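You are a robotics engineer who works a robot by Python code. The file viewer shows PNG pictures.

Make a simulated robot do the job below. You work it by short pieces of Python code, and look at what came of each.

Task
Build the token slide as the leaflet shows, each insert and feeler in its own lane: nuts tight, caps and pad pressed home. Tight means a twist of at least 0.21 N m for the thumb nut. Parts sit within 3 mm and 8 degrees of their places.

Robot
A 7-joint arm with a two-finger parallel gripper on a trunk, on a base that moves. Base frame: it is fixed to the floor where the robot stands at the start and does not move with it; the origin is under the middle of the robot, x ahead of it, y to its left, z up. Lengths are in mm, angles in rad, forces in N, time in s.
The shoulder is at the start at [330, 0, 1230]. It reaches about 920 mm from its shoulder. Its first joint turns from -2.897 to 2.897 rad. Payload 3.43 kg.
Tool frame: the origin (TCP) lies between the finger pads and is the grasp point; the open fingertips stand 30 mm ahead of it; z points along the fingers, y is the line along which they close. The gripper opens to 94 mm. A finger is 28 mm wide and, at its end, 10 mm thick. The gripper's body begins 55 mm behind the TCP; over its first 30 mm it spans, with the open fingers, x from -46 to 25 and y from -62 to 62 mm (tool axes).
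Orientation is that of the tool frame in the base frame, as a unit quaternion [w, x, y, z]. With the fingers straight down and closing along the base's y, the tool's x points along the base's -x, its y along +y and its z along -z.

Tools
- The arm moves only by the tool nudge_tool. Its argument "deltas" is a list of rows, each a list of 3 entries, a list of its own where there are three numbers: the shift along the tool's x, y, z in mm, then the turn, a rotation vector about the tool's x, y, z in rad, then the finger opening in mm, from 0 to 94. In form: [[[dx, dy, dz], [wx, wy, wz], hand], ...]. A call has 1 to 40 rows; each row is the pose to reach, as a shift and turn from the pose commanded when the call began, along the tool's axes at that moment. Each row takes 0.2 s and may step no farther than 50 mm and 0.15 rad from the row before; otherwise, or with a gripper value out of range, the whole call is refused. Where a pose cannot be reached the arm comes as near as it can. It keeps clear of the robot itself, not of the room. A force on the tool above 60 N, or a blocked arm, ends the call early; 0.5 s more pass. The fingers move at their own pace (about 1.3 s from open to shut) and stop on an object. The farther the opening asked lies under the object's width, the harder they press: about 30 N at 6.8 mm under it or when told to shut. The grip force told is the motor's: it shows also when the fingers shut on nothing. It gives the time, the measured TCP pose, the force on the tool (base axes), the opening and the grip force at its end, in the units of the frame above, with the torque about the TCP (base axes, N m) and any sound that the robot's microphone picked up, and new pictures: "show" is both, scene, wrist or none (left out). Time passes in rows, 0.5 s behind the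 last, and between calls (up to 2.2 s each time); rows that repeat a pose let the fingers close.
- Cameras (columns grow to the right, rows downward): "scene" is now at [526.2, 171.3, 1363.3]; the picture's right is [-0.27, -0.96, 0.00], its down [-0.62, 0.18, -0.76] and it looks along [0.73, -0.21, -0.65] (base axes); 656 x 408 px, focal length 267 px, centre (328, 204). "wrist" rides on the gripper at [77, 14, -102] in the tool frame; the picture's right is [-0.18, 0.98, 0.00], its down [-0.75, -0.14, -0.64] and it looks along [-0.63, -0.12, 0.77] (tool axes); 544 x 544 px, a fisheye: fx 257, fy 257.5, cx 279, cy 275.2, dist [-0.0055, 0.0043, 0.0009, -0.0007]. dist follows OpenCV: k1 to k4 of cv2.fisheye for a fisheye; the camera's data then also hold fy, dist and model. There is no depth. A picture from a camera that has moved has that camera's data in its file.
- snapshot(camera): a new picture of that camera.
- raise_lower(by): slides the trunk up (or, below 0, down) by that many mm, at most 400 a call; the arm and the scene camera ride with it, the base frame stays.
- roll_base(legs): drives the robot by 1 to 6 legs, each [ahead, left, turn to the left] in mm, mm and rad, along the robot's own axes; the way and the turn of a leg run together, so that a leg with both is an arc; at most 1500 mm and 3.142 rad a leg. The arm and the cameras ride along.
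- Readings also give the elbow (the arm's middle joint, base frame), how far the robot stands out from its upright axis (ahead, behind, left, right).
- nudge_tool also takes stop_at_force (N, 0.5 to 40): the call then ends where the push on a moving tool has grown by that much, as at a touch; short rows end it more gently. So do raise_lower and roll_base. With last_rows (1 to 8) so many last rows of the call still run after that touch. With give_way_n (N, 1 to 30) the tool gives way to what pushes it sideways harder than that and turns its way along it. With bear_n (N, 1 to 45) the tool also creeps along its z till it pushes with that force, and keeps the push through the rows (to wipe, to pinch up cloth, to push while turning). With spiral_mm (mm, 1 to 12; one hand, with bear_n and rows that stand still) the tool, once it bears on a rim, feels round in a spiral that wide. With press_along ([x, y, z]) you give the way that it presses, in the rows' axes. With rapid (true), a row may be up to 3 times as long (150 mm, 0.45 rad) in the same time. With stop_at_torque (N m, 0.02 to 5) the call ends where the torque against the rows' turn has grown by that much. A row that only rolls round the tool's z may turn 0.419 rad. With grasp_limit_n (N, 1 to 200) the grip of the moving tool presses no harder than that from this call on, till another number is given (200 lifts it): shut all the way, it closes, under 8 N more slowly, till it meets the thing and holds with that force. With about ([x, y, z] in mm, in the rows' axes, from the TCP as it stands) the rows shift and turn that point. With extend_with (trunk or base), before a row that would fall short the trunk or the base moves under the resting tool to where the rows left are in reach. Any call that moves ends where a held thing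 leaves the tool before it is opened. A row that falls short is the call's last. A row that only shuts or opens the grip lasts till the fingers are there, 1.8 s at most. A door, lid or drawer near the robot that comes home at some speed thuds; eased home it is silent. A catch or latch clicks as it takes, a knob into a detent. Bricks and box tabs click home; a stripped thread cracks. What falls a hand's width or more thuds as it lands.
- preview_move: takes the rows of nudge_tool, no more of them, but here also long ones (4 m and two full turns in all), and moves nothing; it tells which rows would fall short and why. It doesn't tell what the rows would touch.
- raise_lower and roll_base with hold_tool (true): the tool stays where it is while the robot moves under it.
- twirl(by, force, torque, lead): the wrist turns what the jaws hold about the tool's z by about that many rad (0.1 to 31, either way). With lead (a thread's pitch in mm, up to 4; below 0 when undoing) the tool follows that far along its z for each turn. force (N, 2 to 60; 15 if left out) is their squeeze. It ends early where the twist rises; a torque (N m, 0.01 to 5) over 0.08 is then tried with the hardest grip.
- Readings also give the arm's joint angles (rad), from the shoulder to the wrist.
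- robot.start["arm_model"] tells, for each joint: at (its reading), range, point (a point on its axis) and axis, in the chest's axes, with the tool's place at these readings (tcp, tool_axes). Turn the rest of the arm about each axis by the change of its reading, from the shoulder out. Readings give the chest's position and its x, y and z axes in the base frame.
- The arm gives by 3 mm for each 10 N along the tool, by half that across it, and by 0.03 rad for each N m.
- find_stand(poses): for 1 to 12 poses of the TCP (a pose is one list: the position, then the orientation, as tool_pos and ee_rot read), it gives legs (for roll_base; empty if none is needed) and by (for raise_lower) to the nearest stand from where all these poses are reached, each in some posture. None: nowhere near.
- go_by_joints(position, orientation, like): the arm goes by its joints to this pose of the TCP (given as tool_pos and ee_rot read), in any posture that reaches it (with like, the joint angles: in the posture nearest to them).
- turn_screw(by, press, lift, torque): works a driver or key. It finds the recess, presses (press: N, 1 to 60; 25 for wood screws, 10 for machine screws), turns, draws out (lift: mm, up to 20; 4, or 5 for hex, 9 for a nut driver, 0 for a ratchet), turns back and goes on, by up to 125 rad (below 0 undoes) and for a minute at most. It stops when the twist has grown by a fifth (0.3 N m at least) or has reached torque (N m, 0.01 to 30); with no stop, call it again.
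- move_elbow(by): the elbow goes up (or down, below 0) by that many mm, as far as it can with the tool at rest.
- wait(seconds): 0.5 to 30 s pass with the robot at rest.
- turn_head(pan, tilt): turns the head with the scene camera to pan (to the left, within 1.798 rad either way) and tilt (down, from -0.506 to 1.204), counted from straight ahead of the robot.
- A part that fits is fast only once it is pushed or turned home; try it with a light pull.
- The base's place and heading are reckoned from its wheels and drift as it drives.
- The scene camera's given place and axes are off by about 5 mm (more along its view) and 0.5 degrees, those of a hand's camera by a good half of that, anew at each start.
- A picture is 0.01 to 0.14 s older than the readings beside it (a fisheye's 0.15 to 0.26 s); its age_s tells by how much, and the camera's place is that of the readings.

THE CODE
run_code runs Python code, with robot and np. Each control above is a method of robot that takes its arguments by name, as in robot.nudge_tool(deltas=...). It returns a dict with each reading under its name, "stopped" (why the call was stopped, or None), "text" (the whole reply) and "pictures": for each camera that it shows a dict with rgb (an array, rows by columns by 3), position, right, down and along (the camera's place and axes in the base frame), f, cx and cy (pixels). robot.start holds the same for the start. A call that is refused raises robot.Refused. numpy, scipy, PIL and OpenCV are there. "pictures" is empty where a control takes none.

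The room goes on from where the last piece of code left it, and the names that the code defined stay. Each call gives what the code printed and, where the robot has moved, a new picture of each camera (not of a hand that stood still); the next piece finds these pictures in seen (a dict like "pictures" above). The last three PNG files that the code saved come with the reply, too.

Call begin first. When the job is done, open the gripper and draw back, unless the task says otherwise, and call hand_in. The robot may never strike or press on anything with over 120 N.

Request:
begin()

```text
The code runs in /workdir/runs/start0.
time_s: 0.0
tool_pos: [370.2, 294.9, 1253.7]
ee_rot: [-0.001, 0.0, 1.0, 0.0]
contact_force: [0.2, -0.5, -0.3]
ft_torque: [0.01, 0.03, 0.02]
finger_gap: 94.0
grasp_force: 0.1
joint angles: [-2.414, 1.703, 0.976, 2.073, -2.005, -2.007, 0.201]
elbow: [80.1, 266.2, 1299.2]
trunk travel left (down, up): [-425.0, 185.0]
robot x, y, heading: [1.9, 1.5, 0.001]
stands out: [555.0, 450.0, 403.0, 290.0]
chest position: [330.6, 0.8, 1233.9]
chest axes: [[1.0, 0.0, 0.0], [0.0, 1.0, -0.0001], [0.0, 0.0001, 1.0]]
head pan, tilt: [-0.276, 0.703]
at 0 s; pictures: scene, wrist
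```

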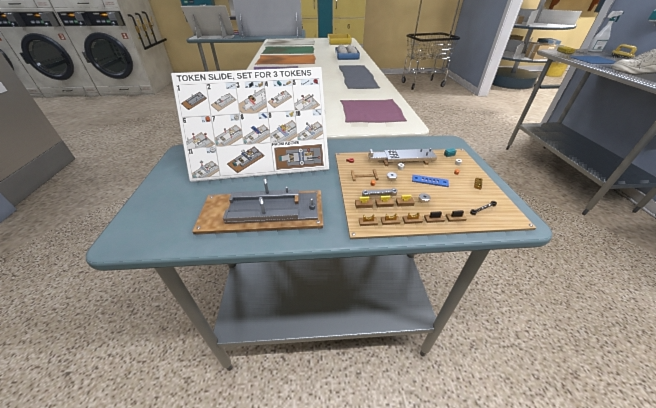

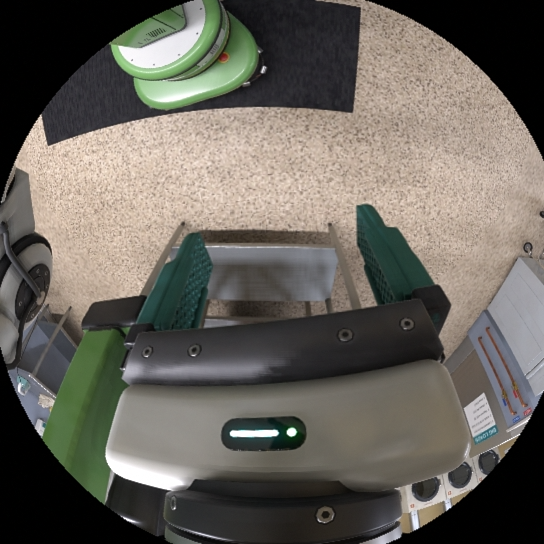

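```python
import cv2, os, json
from PIL import Image
print(robot.start.keys())
print(robot.start['text'])
print(robot.start['arm_model'])
for k,p in robot.start['pictures'].items():
    print(k,{a:b for a,b in p.items() if a!='rgb'})
im=robot.start['pictures']['scene']['rgb']
Image.fromarray(im[50:260,160:540]).resize((380*4,210*4),Image.LANCZOS).save('a.png')
print(os.getcwd(), os.listdir('.'))
```

```text
dict_keys(['stopped', 'text', 'time_s', 'tool_pos', 'ee_rot', 'contact_force', 'ft_torque', 'finger_gap', 'grasp_force', 'joint angles', 'elbow', 'trunk travel left (down, up)', 'robot x, y, heading', 'stands out', 'chest position', 'chest axes', 'head pan, tilt', 'pictures', 'arm_model'])
time_s: 0.0
tool_pos: [370.2, 294.9, 1253.7]
ee_rot: [-0.001, 0.0, 1.0, 0.0]
contact_force: [0.2, -0.5, -0.3]
ft_torque: [0.01, 0.03, 0.02]
finger_gap: 94.0
grasp_force: 0.1
joint angles: [-2.414, 1.703, 0.976, 2.073, -2.005, -2.007, 0.201]
elbow: [80.1, 266.2, 1299.2]
trunk travel left (down, up): [-425.0, 185.0]
robot x, y, heading: [1.9, 1.5, 0.001]
stands out: [555.0, 450.0, 403.0, 290.0]
chest position: [330.6, 0.8, 1233.9]
chest axes: [[1.0, 0.0, 0.0], [0.0, 1.0, -0.0001], [0.0, 0.0001, 1.0]]
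head pan, tilt: [-0.276, 0.703]
{'at': [-2.41292, 1.70431, 0.97599, 2.0731, -2.00573, -2.00643, 0.20141], 'range': [[-2.86234, 2.86234], [-1.15192, 2.16421], [-2.56563, 2.56563], [0.03491, 2.56563], [-2.86234, 2.86234], [-2.00713, 2.00713], [-3.00197, 3.00197]], 'point': [[-0.1, -0.2, 95.2], [-0.1, -0.2, -4.8], [-82.4, 73.3, 10.1], [-251.6, 266.0, 65.5], [-171.5, 316.9, 124.4], [40.2, 294.0, 218.8], [40.2, 294.1, 148.8]], 'axis': [[0.0, 0.0001, -1.0], [0.6658, 0.7461, 0.0001], [-0.7395, 0.6599, 0.1332], [0.2908, 0.4916, -0.8208], [0.8882, 0.1803, 0.4227], [0.2001, -0.9798, -0.0026], [0.0002, 0.0027, -1.0]], 'slides': [False, False, False, False, False, False, False], 'tcp': [40.2, 294.5, 13.8], 'tool_axes': [[-1.0, -0.0001, -0.0002], [-0.0001, 1.0, 0.0027], [0.0002, 0.0027, -1.0]]}
scene {'position': array([ 526.2,  171.3, 1363.3]), 'right': array([-2.727e-01, -9.621e-01,  1.000e-04]), 'down': array([-0.6226,  0.1763, -0.7624]), 'along': array([ 0.7335, -0.208 , -0.6471]), 'f': 267.3, 'cx': 328.0, 'cy': 204.0, 'age_s': 0.046}
wrist {'position': array([ 291. ,  308.7, 1354.6]), 'right': array([0.1836, 0.983 , 0.0032]), 'down': array([ 0.7535, -0.1428,  0.6417]), 'along': array([ 0.6312, -0.1154, -0.7669]), 'f': 257.0, 'cx': 279.0, 'cy': 275.2, 'fy': 257.5, 'dist': array([-0.0055,  0.0043,  0.0009, -0.0007]), 'model': 'fisheye', 'age_s': 0.233}
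/workdir/runs/start0 ['now.json', '.link', '.new', 'a.png', '.mark', '.shown', 'printed.txt', 'pics']
at 0 s; pictures: a.png
```

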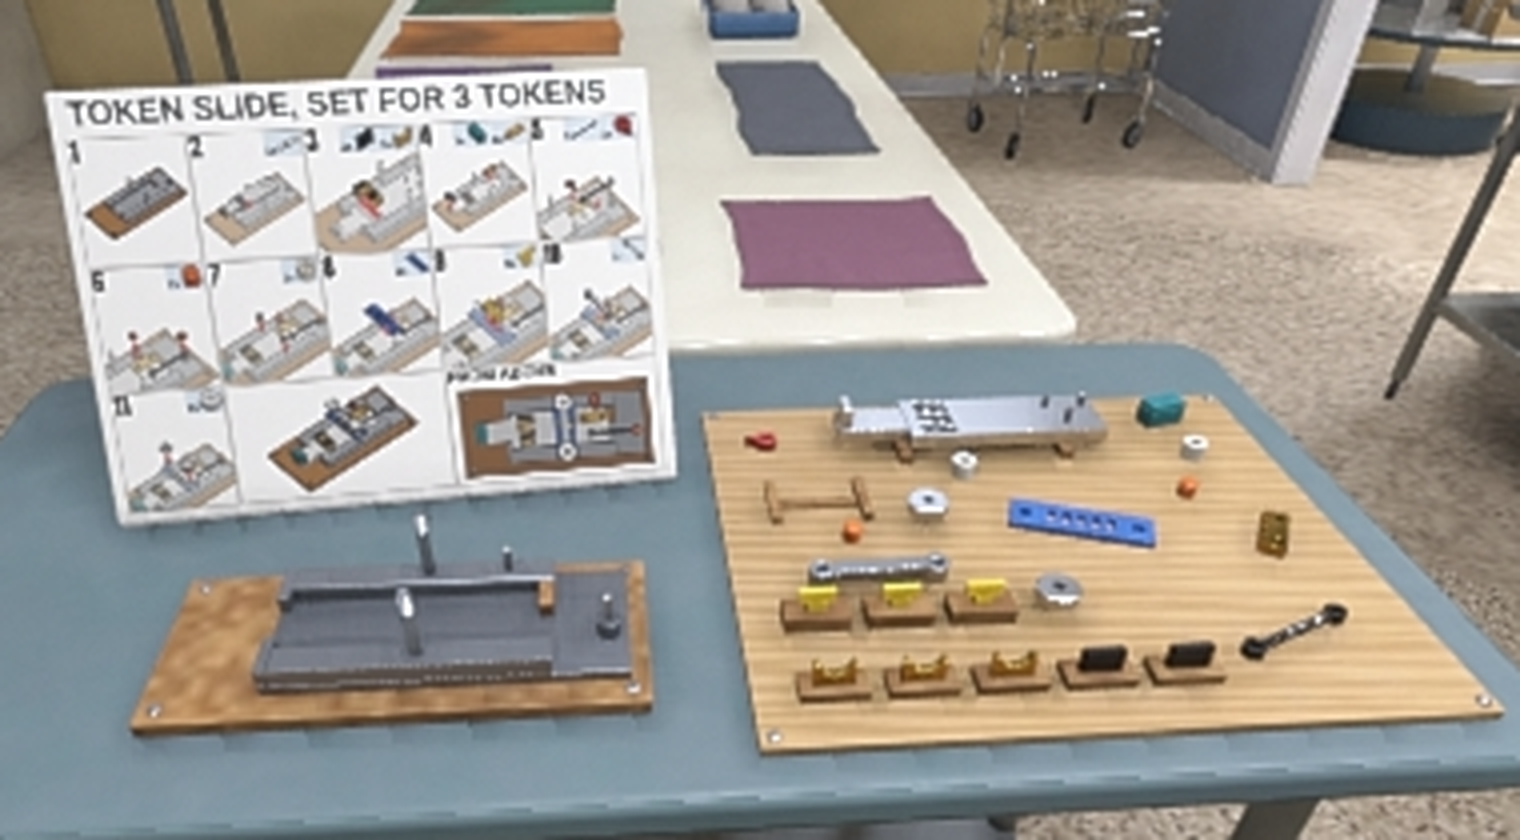

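```python
from scipy.spatial.transform import Rotation as Rot
np.set_printoptions(precision=3,suppress=True,linewidth=160)
def ray(p,u,v):
    x=(u-p['cx'])/p['f']; y=(v-p['cy'])/p.get('fy',p['f'])
    if p.get('model')=='fisheye':
        td=np.hypot(x,y); th=td; k=p['dist']
        for _ in range(10):
            th=td/(1+k[0]*th**2+k[1]*th**4+k[2]*th**6+k[3]*th**8)
        s=np.sin(th)/max(td,1e-9)
        d=np.array([x*s,y*s,np.cos(th)])
    else:
        d=np.array([x,y,1.]); d/=np.linalg.norm(d)
    return d[0]*p['right']+d[1]*p['down']+d[2]*p['along']
def onz(p,u,v,z):
    d=ray(p,u,v); t=(z-p['position'][2])/d[2]; return p['position']+t*d
def proj(p,P):
    P=np.asarray(P,float); D=P-p['position']
    x=D@p['right']; y=D@p['down']; z=D@p['along']
    if p.get('model')=='fisheye':
        r=np.hypot(x,y); th=np.arctan2(r,z); k=p['dist']
        td=th*(1+k[0]*th**2+k[1]*th**4+k[2]*th**6+k[3]*th**8)
        s=td/np.maximum(r,1e-9)
        return np.stack([p['cx']+p['f']*x*s,p['cy']+p['fy']*y*s],-1)
    return np.stack([p['cx']+p['f']*x/z,p['cy']+p['f']*y/z],-1)
p=robot.start['pictures']['scene']
print(onz(p,229,367,0),onz(p,423,354,0))
for z in (700,750,800,850,900):
    print(z,[onz(p,*q,z)[:2].round() for q in [(87,262),(552,238),(160,268),(490,252),(193,233),(323,226),(351,237),(535,229),(336,153),(190,181),(329,169)]])
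```

```text
[1083.801  484.945    0.   ] [ 890.455 -400.709    0.   ]
700 [array([1215.,  741.]), array([ 906., -713.]), array([1130.,  522.]), array([ 912., -471.]), array([1257.,  441.]), array([1168.,    7.]), array([1093.,  -69.]), array([ 955., -694.]), array([1642., -186.]), array([1584.,  483.]), array([1513., -113.])]
750 [array([1163.,  698.]), array([ 877., -646.]), array([1085.,  496.]), array([ 883., -423.]), array([1202.,  421.]), array([1120.,   20.]), array([1050.,  -51.]), array([ 922., -628.]), array([1558., -159.]), array([1505.,  460.]), array([1438.,  -92.])]
800 [array([1111.,  655.]), array([ 849., -580.]), array([1039.,  469.]), array([ 854., -374.]), array([1146.,  401.]), array([1072.,   32.]), array([1007.,  -33.]), array([ 890., -563.]), array([1474., -132.]), array([1425.,  436.]), array([1364.,  -70.])]
850 [array([1059.,  612.]), array([ 820., -513.]), array([994., 443.]), array([ 825., -326.]), array([1091.,  380.]), array([1023.,   44.]), array([965., -15.]), array([ 858., -498.]), array([1390., -105.]), array([1345.,  413.]), array([1290.,  -49.])]
900 [array([1008.,  569.]), array([ 791., -446.]), array([948., 416.]), array([ 796., -278.]), array([1036.,  360.]), array([975.,  57.]), array([922.,   3.]), array([ 826., -433.]), array([1306.,  -78.]), array([1265.,  389.]), array([1215.,  -27.])]
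at 0 s; pictures: none, as the robot has not moved
```

```python
r=robot.roll_base(legs=[[0,0,-0.209],[330,300,0]])
print(r['text'])
r=robot.turn_head(pan=0.0,tilt=0.75)
print(r['text'])
```

```text
time_s: 3.9
tool_pos: [807.5, 428.6, 1252.2]
ee_rot: [0.0, 0.105, 0.995, 0.003]
contact_force: [0.0, 0.3, 1.1]
ft_torque: [-0.03, 0.0, 0.01]
finger_gap: 94.0
grasp_force: 0.0
joint angles: [-2.456, 1.691, 0.941, 2.065, -2.018, -2.032, 0.243]
elbow: [500.6, 451.1, 1298.5]
trunk travel left (down, up): [-425.0, 185.0]
robot x, y, heading: [382.0, 214.2, -0.21]
stands out: [576.0, 431.0, 403.0, 348.0]
chest position: [725.1, 145.5, 1226.0]
chest axes: [[0.9781, -0.2077, -0.0151], [0.2078, 0.9782, -0.0002], [0.0148, -0.003, 0.9999]]
head pan, tilt: [-0.276, 0.703]
time_s: 5.1
tool_pos: [807.0, 427.2, 1251.7]
ee_rot: [0.0, 0.105, 0.995, 0.003]
contact_force: [-0.1, -0.3, 0.0]
ft_torque: [0.01, 0.04, -0.01]
finger_gap: 94.0
grasp_force: 0.1
joint angles: [-2.456, 1.691, 0.939, 2.066, -2.019, -2.032, 0.239]
elbow: [499.2, 452.9, 1299.2]
trunk travel left (down, up): [-425.0, 185.0]
robot x, y, heading: [381.9, 217.9, -0.209]
stands out: [566.0, 431.0, 402.0, 348.0]
chest position: [724.0, 145.9, 1226.2]
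chest axes: [[0.9781, -0.2077, -0.0151], [0.2078, 0.9782, -0.0001], [0.0148, -0.003, 0.9999]]
head pan, tilt: [0.0, 0.752]
at 5 s; pictures: scene, wrist
```

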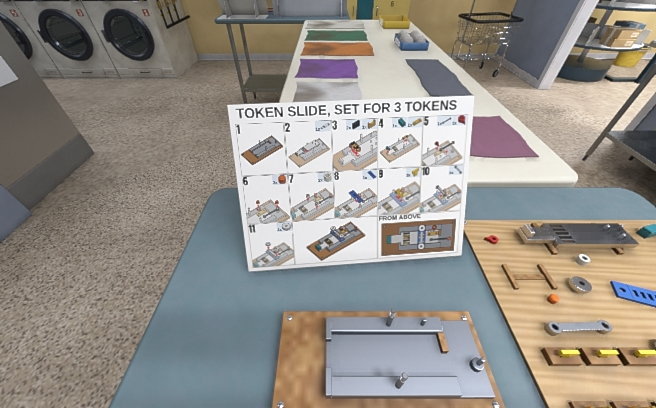

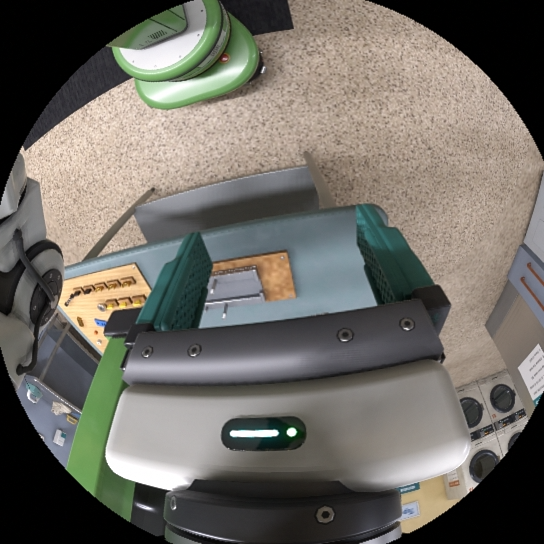

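```python
def tri(obs):
    A=np.zeros((3,3)); b=np.zeros(3); ds=[]
    for p,u,v in obs:
        d=ray(p,u,v); M=np.eye(3)-np.outer(d,d); A+=M; b+=M@p['position']; ds.append((M,p['position']))
    X=np.linalg.solve(A,b)
    return X,[round(float(np.linalg.norm(M@(X-c))),1) for M,c in ds]
p0=robot.start['pictures']['scene']; p1=seen['scene']
print({a:b for a,b in p1.items() if a!='rgb'})
YAW=-0.209
RT=Rot.from_euler('z',YAW).as_matrix()
def toT(P): return np.asarray(P)@RT
def fromT(P): return np.asarray(P)@RT.T
for n,a,b in [('screw FL',(211.2,197.5),(290,319)),('screw NR',(318.3,222),(495.5,403)),('lf BL',(190,181),(248,271)),('lf BR',(329,169.3),(462,255)),('lf TL',(171.5,73),(227,105)),('lf TR',(321.5,67.3),(470,97)),('orange',(373,182.5),(553,298))]:
    X,e=tri([(p0,*a),(p1,*b)]); print(n,X,toT(X),e)
Image.fromarray(p1['rgb'][90:280,220:480]).resize((260*6,190*6),Image.LANCZOS).save('a.png')
```

```text
{'position': array([ 958.7,  294.9, 1347.7]), 'right': array([-0.208, -0.978,  0.   ]), 'down': array([-0.679,  0.144, -0.72 ]), 'along': array([ 0.704, -0.15 , -0.694]), 'f': 267.3, 'cx': 328.0, 'cy': 204.0, 'age_s': 0.028}
screw FL [1149.516  318.898  912.41 ] [1058.336  550.462  912.41 ] [1.9, 1.9]
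screw NR [982.234  64.725 910.98 ] [947.43  267.112 910.98 ] [2.3, 2.3]
lf BL [1261.763  387.049  902.553] [1154.     640.42   902.553] [1.1, 1.1]
lf BR [1206.179  -26.438  907.256] [1185.416  224.398  907.256] [2.7, 2.7]
lf TL [1405.649  367.709 1162.723] [1298.768  651.354 1162.723] [0.9, 0.9]
lf TR [1363.939  -45.834 1158.704] [1343.768  238.156 1158.704] [1.1, 1.1]
orange [1090.187 -123.084  916.662] [1092.001  105.788  916.662] [1.3, 1.3]
at 5 s; pictures: a.png
```

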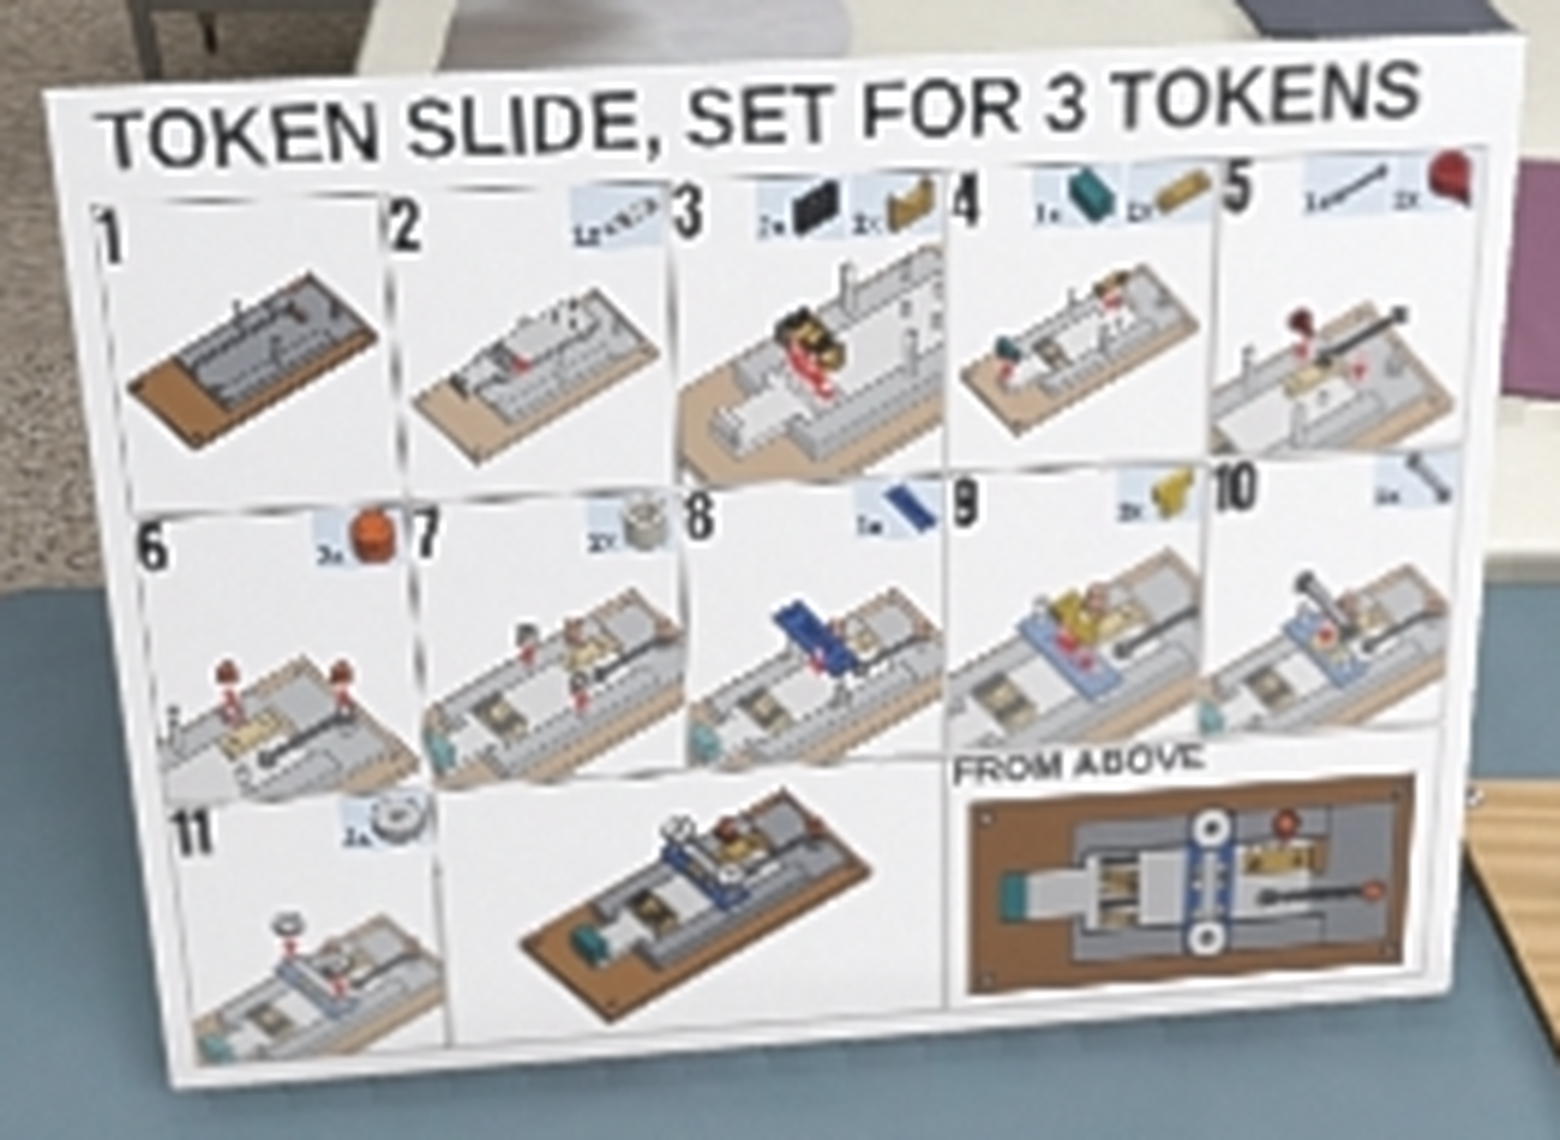

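```python
import time
S={'r':r,'gap':94.0}
def q2R(q): return Rot.from_quat([q[1],q[2],q[3],q[0]]).as_matrix()
def R2q(R):
    q=Rot.from_matrix(R).as_quat(); return [float(q[3]),float(q[0]),float(q[1]),float(q[2])]
def cur():
    r=S['r']; return toT(np.array(r['tool_pos'])), RT.T@q2R(r['ee_rot'])
def Rz(a): return Rot.from_euler('z',a).as_matrix()
def Ry(a): return Rot.from_euler('y',a).as_matrix()
def Rx(a): return Rot.from_euler('x',a).as_matrix()
D0=np.diag([-1.,1,-1])
def Rd(yaw=0,fwd=0): return Rz(yaw)@Ry(-fwd)@D0
def rows_to(P,R,gap=None,step=40,astep=0.12,hold=0):
    p0,R0=cur()
    if gap is None: gap=S['gap']
    d=R0.T@(np.asarray(P,float)-p0); w=Rot.from_matrix(R0.T@R).as_rotvec() if R is not None else np.zeros(3)
    n=int(max(1,np.ceil(np.linalg.norm(d)/step),np.ceil(np.linalg.norm(w)/astep)))
    rows=[[(d*(i+1)/n).tolist(),(w*(i+1)/n).tolist(),float(gap)] for i in range(n)]
    return rows+[rows[-1]]*hold
def brief(r=None):
    r=r or S['r']; p,R=cur()
    yaw=np.arctan2(-R[1,0],-R[0,0])
    s=f"t={r['time_s']} P={p.round(1)} yaw={yaw:.3f} z={R[:,2].round(3)} F={toT(r['contact_force']).round(1)} T={toT(r['ft_torque']).round(2)} gap={r['finger_gap']} g={r['grasp_force']}"
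    if r['stopped']: s+=f" STOP:{r['stopped']}"
    known=('time_s','tool_pos','ee_rot','contact_force','ft_torque','finger_gap','grasp_force','joint angles','elbow','trunk travel','robot x','stands out','chest','head pan')
    ex=[l for l in r['text'].split('\n') if not l.startswith(known)]
    if ex: s+=' | '+' ; '.join(ex)
    print(s)
def nud(rows,**k):
    r=robot.nudge_tool(deltas=rows,**k); S['r']=r; S['gap']=rows[-1][2]; return r
def go(P,R=None,gap=None,step=40,astep=0.12,hold=0,quiet=False,**k):
    rows=rows_to(P,R,gap,step,astep,hold)
    while len(rows)>40:
        r=nud(rows[:40],**k)
        if r['stopped']: brief(); return r
        rows=rows_to(P,R,gap,step,astep,hold)
    r=nud(rows,**k)
    if not quiet or r['stopped']: brief()
    return r
def prev(P,R):
    print(robot.preview_move(deltas=rows_to(P,R))['text'])
def snap(cam='wrist'):
    r=robot.snapshot(camera=cam); p=dict(r['pictures'][cam])
    for k in ('position','right','down','along'): p[k]=toT(p[k])
    p['tool']=cur()
    return p
brief()
prev([1130,440,1130],Rd(0,0.8))
```

```text
t=5.1 P=[ 700.8  585.3 1251.7] yaw=-0.001 z=[-0.001  0.006 -1.   ] F=[-0.  -0.3  0. ] T=[ 0.    0.04 -0.01] gap=94.0 g=0.1
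would fall short: row 1, 2, 3, 4, 5, 6, 7, 8, 9, 10, 11, 12 (row 1: the arm would meet the robot's body; short by 16.0 mm and 0.035 rad; another posture of the arm reaches the last pose; with extend_with the robot looks for a place from which the rows are in reach)
at 5 s; pictures: scene, wrist
```

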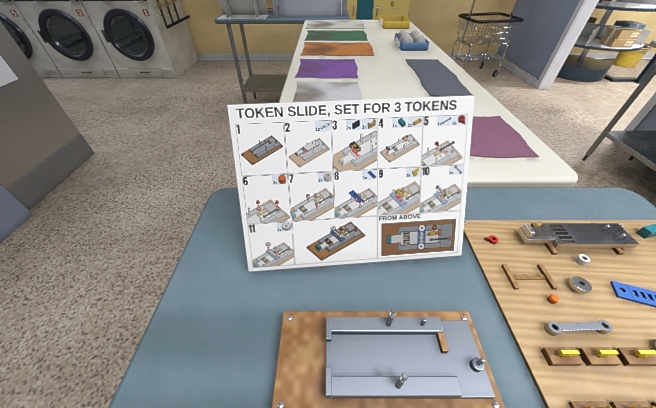

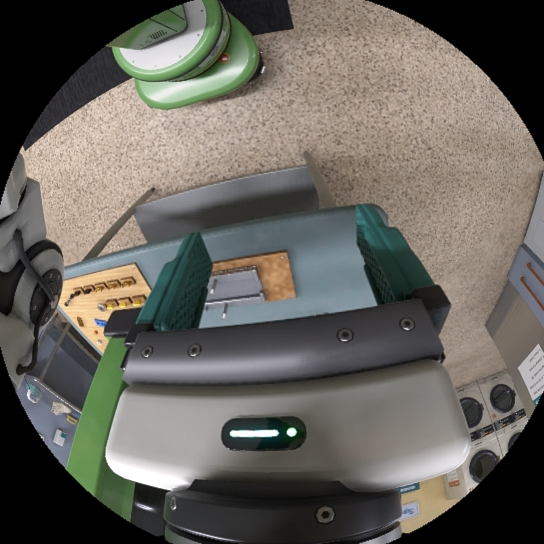

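```python
AM=robot.start['arm_model']
q0=np.array(AM['at']); PT=np.array(AM['point']); AX=np.array(AM['axis']); AX/=np.linalg.norm(AX,axis=1)[:,None]
RNG=np.array(AM['range'])
def fk(q):
    R=np.eye(3); t=np.zeros(3); pts=[]; axs=[]
    for i in range(7):
        pts.append(R@PT[i]+t); axs.append(R@AX[i])
        Ri=Rot.from_rotvec(AX[i]*(q[i]-q0[i])).as_matrix(); ti=PT[i]-Ri@PT[i]
        t=R@ti+t; R=R@Ri
    return R@np.array(AM['tcp'])+t, R@np.array(AM['tool_axes']).T, np.array(pts), np.array(axs)
p,R,pts,axs=fk(np.zeros(7)); print(p,R,pts,axs,sep='\n')
from scipy.optimize import least_squares
def chest():
    r=S['r']; return toT(np.array(r['chest position'])), RT.T@np.array(r['chest axes']).T
def ik(P,R,qs,w=0.02):
    c,Rc=chest(); Pc=Rc.T@(np.asarray(P)-c); Rr=Rc.T@R
    def f(q):
        p,Rq,_,_=fk(q); return np.r_[(p-Pc)/100,Rot.from_matrix(Rr.T@Rq).as_rotvec(),w*(q-qs)]
    s=least_squares(f,np.clip(qs,RNG[:,0]+.01,RNG[:,1]-.01),bounds=(RNG[:,0],RNG[:,1]))
    return s.x,np.linalg.norm(s.fun[:6]),fk(s.x)[2]@Rc.T+c
print(chest())
rng=np.random.default_rng(0)
for i in range(25):
    q,e,pts=ik([1050,350,1000],Rd(),rng.uniform(RNG[:,0],RNG[:,1]),w=0.001)
    if e<0.01: print(q.round(2),'elbow',pts[3].round())
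r=robot.turn_head(pan=-1.5,tilt=0.7); S['r']=r
```

```text
[  -0.031  -64.766 -909.823]
[[-1. -0.  0.]
 [-0.  1.  0.]
 [-0.  0. -1.]]
[[  -0.1     -0.2     95.2  ]
 [  -0.107   -0.183   -4.8  ]
 [  -0.035   -0.219 -116.144]
 [  37.514   -0.246 -375.8  ]
 [   0.027   -0.209 -481.018]
 [   0.019  -64.738 -704.823]
 [  -0.01   -64.815 -774.823]]
[[ 0.  0. -1.]
 [ 0. -1. -0.]
 [ 0.  0. -1.]
 [ 0. -1. -0.]
 [ 0.  0. -1.]
 [ 0. -1. -0.]
 [ 0.  0. -1.]]
(array([ 677.973,  292.942, 1226.2  ]), array([[ 1.   ,  0.   ,  0.015],
       [-0.   ,  1.   ,  0.   ],
       [-0.015, -0.   ,  1.   ]]))
[ 0.76  2.16 -1.98  2.44  1.69 -0.87  1.51] elbow [ 934.  101. 1413.]
[-1.19  1.27  1.45  2.44  1.7   1.87  1.93] elbow [ 843.  609. 1113.]
[-1.14  1.82  1.79  2.04 -1.69 -1.26 -0.86] elbow [ 864.  606. 1301.]
[ 0.81  1.15 -1.27  2.04 -1.86  2.01 -2.05] elbow [ 937.   68. 1076.]
[ 0.8   1.93 -1.89  2.04 -1.38  1.13 -2.  ] elbow [ 949.   65. 1338.]
[ 0.7   2.16 -2.12  2.05 -1.19  0.86 -2.1 ] elbow [ 945.  112. 1409.]
[ 0.78  2.   -1.95  2.04 -1.33  1.06 -2.02] elbow [ 948.   76. 1359.]
[ 1.97 -1.15 -1.76  2.44  1.74  2.    1.95] elbow [ 844.  593. 1074.]
[-1.14  1.83  1.79  2.04 -1.69 -1.25 -0.85] elbow [ 865.  605. 1304.]
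[ 1.97 -1.15 -1.76  2.44  1.74  2.    1.95] elbow [ 844.  593. 1074.]
[-2.33 -1.15  1.87  2.04 -1.85  2.   -2.04] elbow [ 937.   67. 1077.]
[-1.17  1.14  1.38  2.44  1.74  2.01  1.95] elbow [ 844.  591. 1072.]
[-1.06  2.16  1.98  2.44  1.45  0.87  1.93] elbow [ 865.  552. 1414.]
[-1.06  2.16  1.98  2.44  1.45  0.87  1.93] elbow [ 865.  552. 1414.]
[ 0.83  1.83 -1.8   2.04 -1.44  1.25 -1.98] elbow [ 950.   52. 1306.]
at 7 s; pictures: scene, wrist
```

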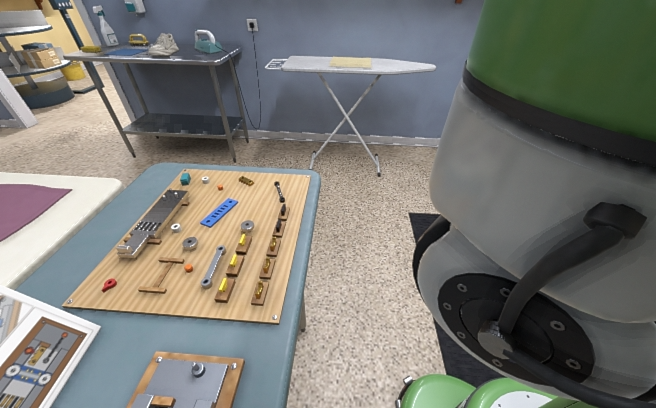

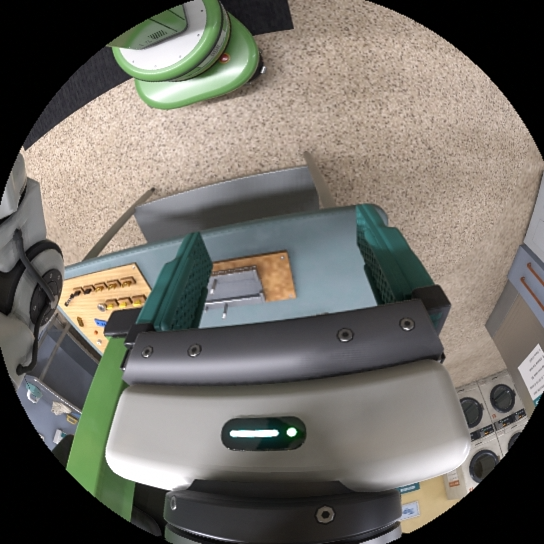

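```python
S['r']=robot.turn_head(pan=0,tilt=0.75)
S['r']=robot.raise_lower(by=130); brief()
P=[1000,230,1230]
q,e,pts=ik(P,Rd(),np.array([0.8,1.93,-1.89,2.44,1.69,-0.87,1.5])); print(q,e,pts[3])
q2_,e,pts=ik(P,Rd(),np.array([0.8,1.93,-1.89,2.04,-1.38,1.13,-2.0])); print(q2_,e,pts[3])
P=[1100,200,1230]
q,e,pts=ik(P,Rd(),np.array([0.8,1.93,-1.89,2.44,1.69,-0.87,1.5])); print(q,e,pts[3])
q2_,e,pts=ik(P,Rd(),np.array([0.8,1.93,-1.89,2.04,-1.38,1.13,-2.0])); print(q2_,e,pts[3])
```

```text
t=11.2 P=[ 700.7  585.3 1383.1] yaw=-0.001 z=[ 0.002  0.004 -1.   ] F=[-0.1  0.1  0.5] T=[ 0.   -0.01  0.  ] gap=94.0 g=0.0
[ 1.377  2.137 -1.457  2.553  1.979 -1.161  1.127] 0.0003667802645397154 [ 778.444   -5.203 1552.616]
[ 1.322  2.018 -1.582  2.18  -1.213  1.302 -2.332] 0.0002745103752649797 [ 800.188  -22.532 1509.765]
[ 1.198  2.104 -1.623  2.213  1.974 -1.215  0.932] 0.0004919943013673728 [ 833.351    7.688 1535.955]
[ 1.168  1.989 -1.692  1.83  -1.199  1.345 -2.544] 0.00036352474349601497 [ 848.942   -6.573 1495.222]
at 11 s; pictures: scene, wrist
```

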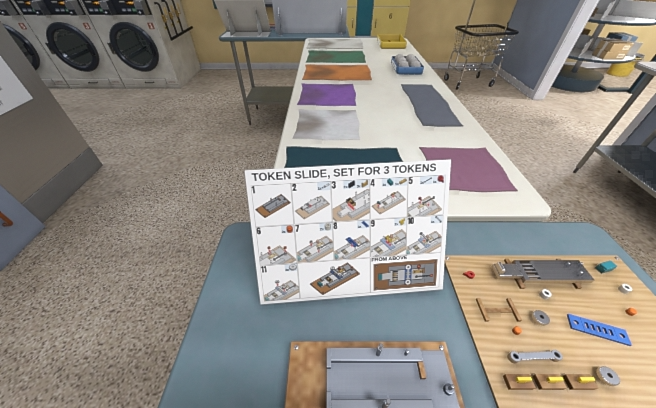

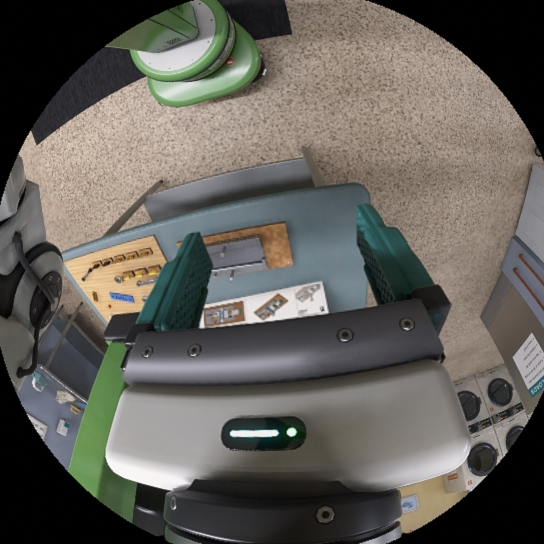

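```python
def gj(P,R,like=None):
    k=dict(position=fromT(P).tolist(),orientation=R2q(RT@R))
    if like is not None: k['like']=[float(x) for x in like]
    S['r']=robot.go_by_joints(**k); brief(); print(S['r']['joint angles'],toT(S['r']['elbow']).round())
P=[1020,180,1230]
q,e,pts=ik(P,Rd(),np.array([1.2,1.9,-1.6,2.3,1.9,-1.2,1.0])); print(q)
try: gj(P,Rd(),q)
except robot.Refused as ex: print(ex)
```

```text
[ 1.441  2.025 -1.464  2.455  1.933 -1.28   0.988]
it found no way there; nothing moved
at 11 s; pictures: scene, wrist
```

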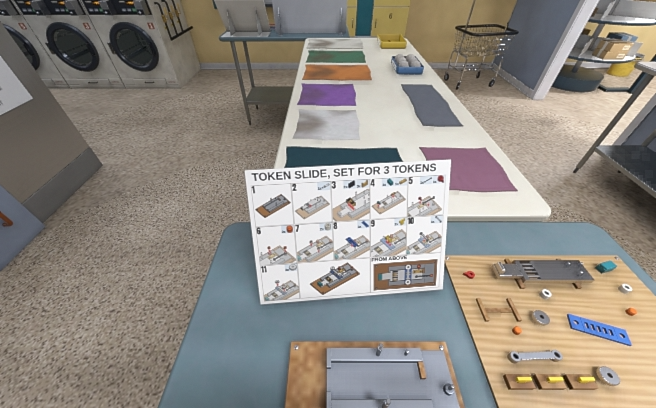

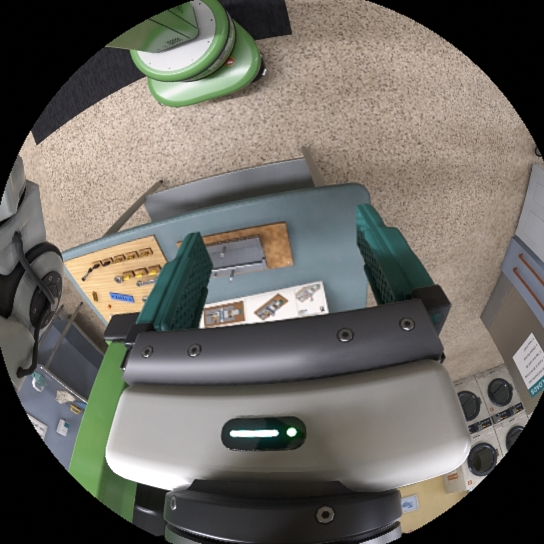

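```python
S['r']=robot.roll_base(legs=[[-330,0,0]]); brief(); print(chest())
p,R=cur()
for d in ([0,0,-250],[0,100,-250],[0,150,0],[100,150,-300],[250,50,-330]):
    print(d); prev(p+d,Rd())
```

```text
t=13.6 P=[ 370.8  585.4 1386.8] yaw=0.003 z=[-0.     0.002 -1.   ] F=[ 0.  -0.1 -0.2] T=[ 0.   -0.01 -0.01] gap=94.0 g=0.1
(array([ 332.876,  291.918, 1365.7  ]), array([[ 1.   , -0.003, -0.   ],
       [ 0.003,  1.   ,  0.   ],
       [ 0.   , -0.   ,  1.   ]]))
[0, 0, -250]
every row is in reach
[0, 100, -250]
every row is in reach
[0, 150, 0]
every row is in reach
[100, 150, -300]
every row is in reach
[250, 50, -330]
every row is in reach
at 14 s; pictures: scene, wrist
```

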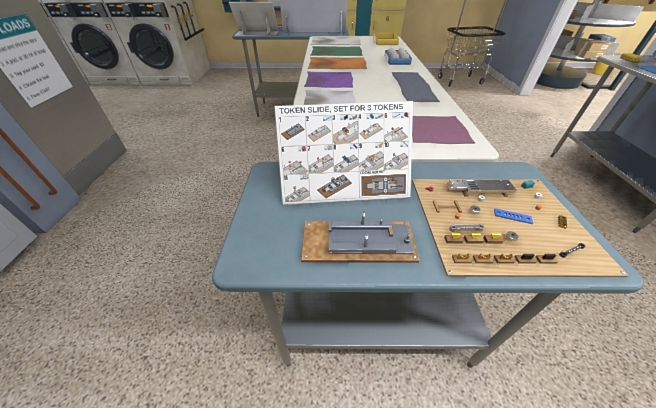

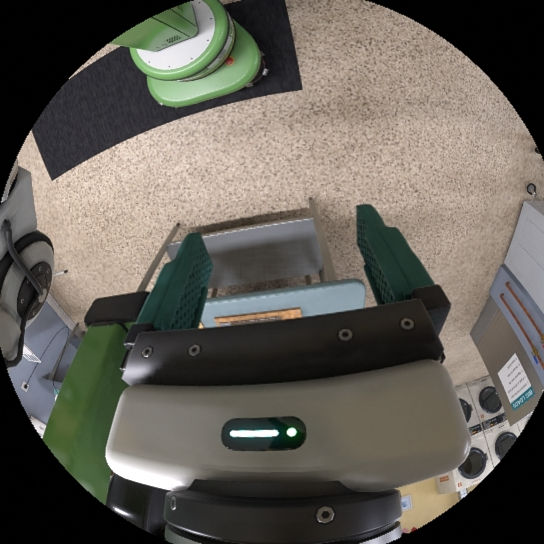

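```python
go([620,635,1057],Rd()); print(S['r']['joint angles'])
for P in ([680,180,1100],[700,300,1080],[650,100,1100]):
    q,e,pts=ik(P,Rd(),np.array([1.0,1.7,-1.6,2.3,1.9,-1.2,1.0])); print(q,e)
    try:
        gj(P,Rd(),q); break
    except robot.Refused as ex: print(ex)
```

```text
t=17.1 P=[ 619.9  635.6 1057.3] yaw=0.003 z=[-0.002  0.002 -1.   ] F=[-0.6  0.4 -0.5] T=[0.02 0.   0.  ] gap=94.0 g=0.0 | joints allow a turn about the tool's z of: [2.967, -3.142]
[-1.768, 1.461, 1.738, 1.742, -1.429, -1.424, 0.007]
[ 1.332  1.757 -1.866  2.463  1.458 -1.241  1.125] 0.0004272648392668487
t=27.5 P=[ 680.4  180.7 1100.4] yaw=0.001 z=[ 0.004  0.004 -1.   ] F=[-0.4 -0.5 -0.5] T=[ 0.   -0.01 -0.01] gap=94.0 g=0.1
[1.344, 1.702, -1.862, 2.463, 1.421, -1.281, 1.126] [ 452.  -61. 1401.]
at 28 s; pictures: scene, wrist
```

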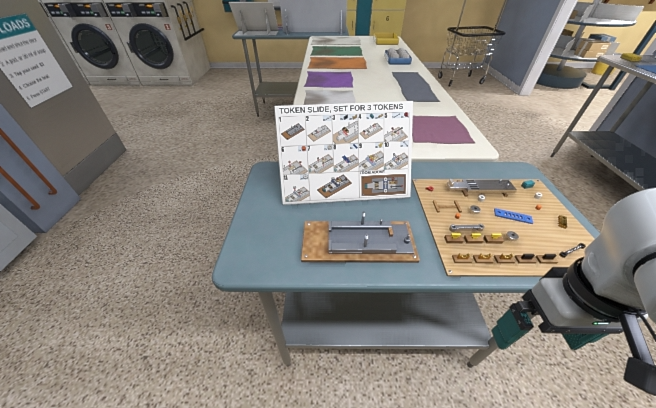

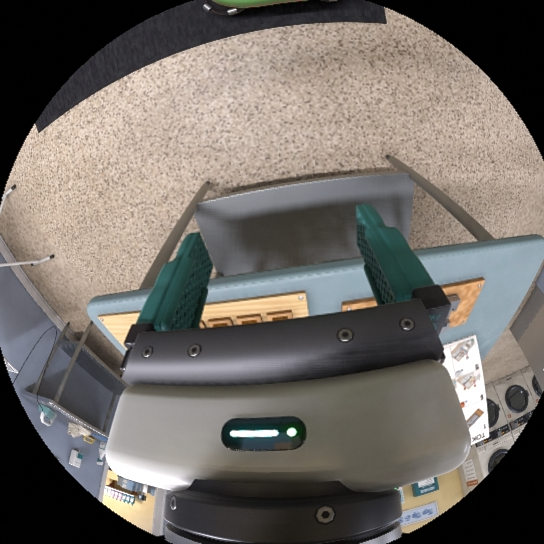

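```python
ps=snap('scene')
def topview(p,z,x0,x1,y0,y1,s=2.0):
    # picture as seen from the robot: up = +X, left = +Y
    xs=np.arange(x1,x0,-1/s); ys=np.arange(y1,y0,-1/s)
    X,Y=np.meshgrid(xs,ys,indexing='ij'); P=np.stack([X,Y,np.full_like(X,z)],-1)
    uv=proj(p,P).astype(np.float32)
    return cv2.remap(p['rgb'],uv[...,0],uv[...,1],cv2.INTER_CUBIC)
def grid(im,x0,x1,y0,y1,s,d=50,col=(255,0,0),full=False):
    im=im.copy(); H,W=im.shape[:2]
    for x in np.arange(np.ceil(x0/d)*d,x1+1e-6,d):
        v=int(round((x1-x)*s)); cv2.line(im,(0,v),(12,v),col,1); cv2.putText(im,f'{x:g}',(14,v+4),0,0.4,col,1)
        for y in np.arange(np.ceil(y0/d)*d,y1+1e-6,d):
            u=int(round((y1-y)*s)); cv2.drawMarker(im,(u,v),col,cv2.MARKER_CROSS,5,1)
    for y in np.arange(np.ceil(y0/d)*d,y1+1e-6,d):
        u=int(round((y1-y)*s)); cv2.line(im,(u,0),(u,12),col,1); cv2.putText(im,f'{y:g}',(u-14,24),0,0.4,col,1)
    return im
def save(im,n='a.png'): Image.fromarray(np.ascontiguousarray(im)).save(n)
b=(820,1450,-400,800)
save(grid(topview(ps,910,*b,1.2),*b,1.2))
```

```text
at 28 s; pictures: a.png
```

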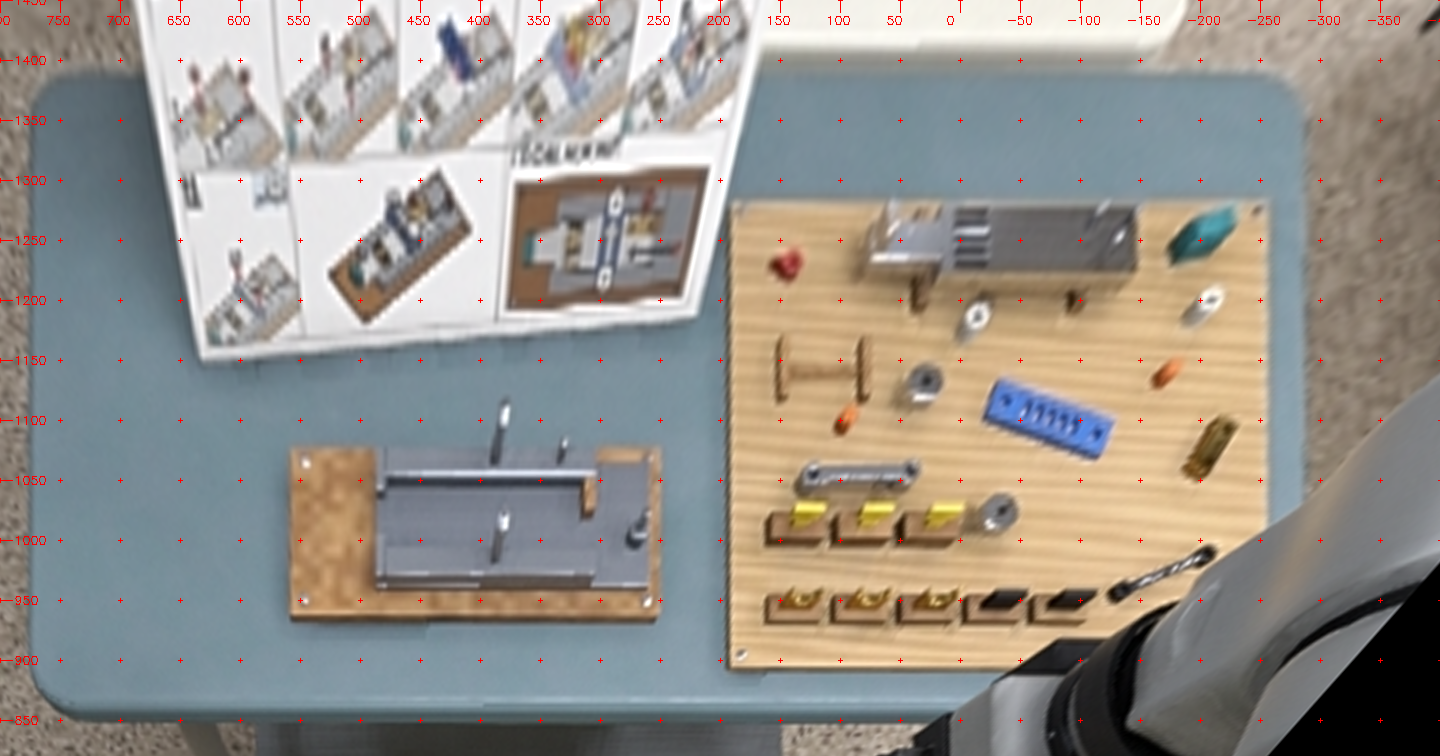

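```python
go([720,230,1120],Rd())
S['r']=robot.roll_base(legs=[[335,-150,0]]); brief(); print(chest()); print(S['r']['text'])
```

```text
t=28.5 P=[ 720.   229.2 1118.5] yaw=-0.001 z=[-0.005 -0.007 -1.   ] F=[-1.   0.4  0.2] T=[0.02 0.01 0.01] gap=94.0 g=0.1 | joints allow a turn about the tool's z of: [1.745, -4.189]
t=31.9 P=[1052.8   77.9 1113.7] yaw=-0.002 z=[-0.005 -0.007 -1.   ] F=[ 0.8  1.2 -0.4] T=[ 0.03 -0.    0.  ] gap=94.0 g=0.1
(array([ 684.702,  140.726, 1356.2  ]), array([[ 1.   ,  0.   ,  0.015],
       [-0.   ,  1.   , -0.   ],
       [-0.015,  0.   ,  1.   ]]))
time_s: 31.9
tool_pos: [1046.1, -142.2, 1113.7]
ee_rot: [-0.003, 0.105, 0.994, -0.003]
contact_force: [1.0, 1.0, -0.4]
ft_torque: [0.03, -0.01, 0.0]
finger_gap: 94.0
grasp_force: 0.1
joint angles: [1.197, 1.73, -1.773, 2.442, 1.51, -1.321, 1.241]
elbow: [773.4, -358.3, 1412.9]
trunk travel left (down, up): [-555.0, 55.0]
robot x, y, heading: [351.3, 66.3, -0.208]
stands out: [765.0, 429.0, 343.0, 402.0]
chest position: [699.0, -4.4, 1356.2]
chest axes: [[0.9781, -0.2075, -0.0152], [0.2076, 0.9782, 0.0001], [0.0148, -0.0033, 0.9999]]
head pan, tilt: [0.0, 0.75]
at 32 s; pictures: scene, wrist
```

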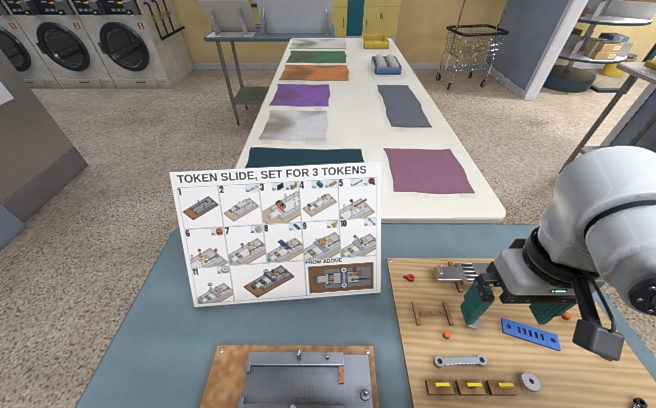

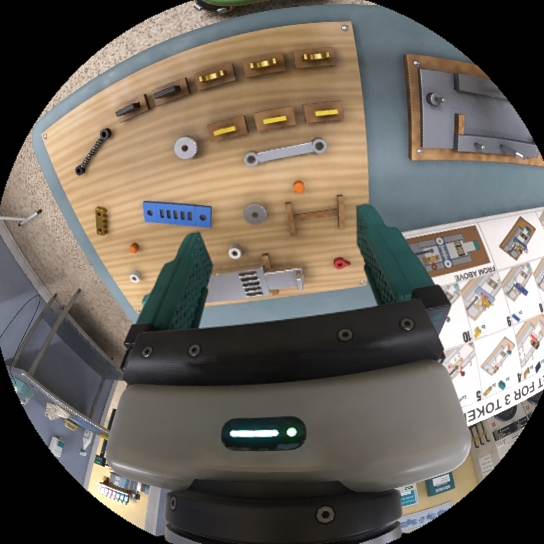

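```python
BL=np.array([1154,640,902.]); BR=np.array([1186,224,904.]); TL=np.array([1301,652,1161.])
lu=(BR-BL)/np.linalg.norm(BR-BL); ln=np.cross(lu,TL-BL); ln/=np.linalg.norm(ln); lv=np.cross(ln,lu)
print(lu,lv,ln)
CAM=np.array([77,14,-102.])
def leaf_pose(u,v,tilt,clear=35):
    R=Rd(0.085,tilt); T=BL+u*lu+v*lv
    tips=np.array([[sx*14,sy*57,30] for sx in(-1,1) for sy in(-1,1)]+[[-50,0,-55]])
    D=clear+max(((tips-CAM)@R.T)@(-ln))
    C=T+ln*D
    return C-R@CAM,R,C,D
def leafview(p,u0,u1,v0,v1,s=4):
    us=np.arange(u0,u1,1/s); vs=np.arange(v1,v0,-1/s); V,U=np.meshgrid(vs,us,indexing='ij')
    uv=proj(p,BL+U[...,None]*lu+V[...,None]*lv).astype(np.float32)
    return cv2.remap(p['rgb'],uv[...,0],uv[...,1],cv2.INTER_LANCZOS4)
for v,t in((215,0.9),(130,0.9),(50,0.6)):
    print(leaf_pose(330,v,t)[0::2])
P,R,C,D=leaf_pose(330,215,0.9)
go([1080,200,1180],Rd(0,0.4))
prev(P,R)
```

```text
[ 0.077 -0.997  0.005] [0.493 0.042 0.869] [-0.867 -0.064  0.495]
(array([1257.816,  305.355, 1176.396]), array([1129.325,  308.457, 1179.484]))
(array([1215.905,  301.776, 1102.533]), array([1087.415,  304.878, 1105.621]))
(array([1157.576,  296.934, 1002.414]), array([1035.68 ,  300.598, 1043.12 ]))
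t=33.3 P=[1081.   198.5 1181.3] yaw=-0.007 z=[ 0.39   0.004 -0.921] F=[ 0.3 -0.1  0.3] T=[ 0.    0.   -0.02] gap=94.0 g=0.1 | joints allow a turn about the tool's z of: [1.571, -2.094]
every row is in reach
at 33 s; pictures: scene, wrist
```

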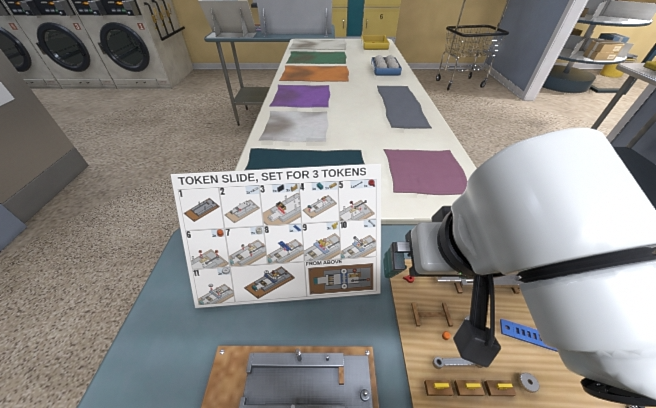

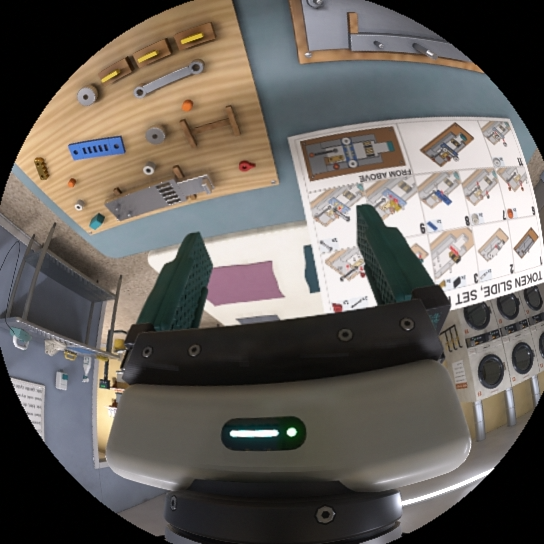

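```python
LP={}
P,R,C,D=leaf_pose(330,215,0.9,45)
go(P,R,stop_at_force=None) if False else go(P,R)
LP['a']=snap()
save(leafview(LP['a'],230,420,130,300,6))
```

```text
t=35.7 P=[1247.6  306.2 1184.2] yaw=0.099 z=[ 0.779  0.066 -0.624] F=[-0.4 -0.1  0.5] T=[-0.04  0.03  0.05] gap=94.0 g=0.1 | joints allow a turn about the tool's z of: [2.618, -1.571]
at 36 s; pictures: scene, wrist, a.png
```

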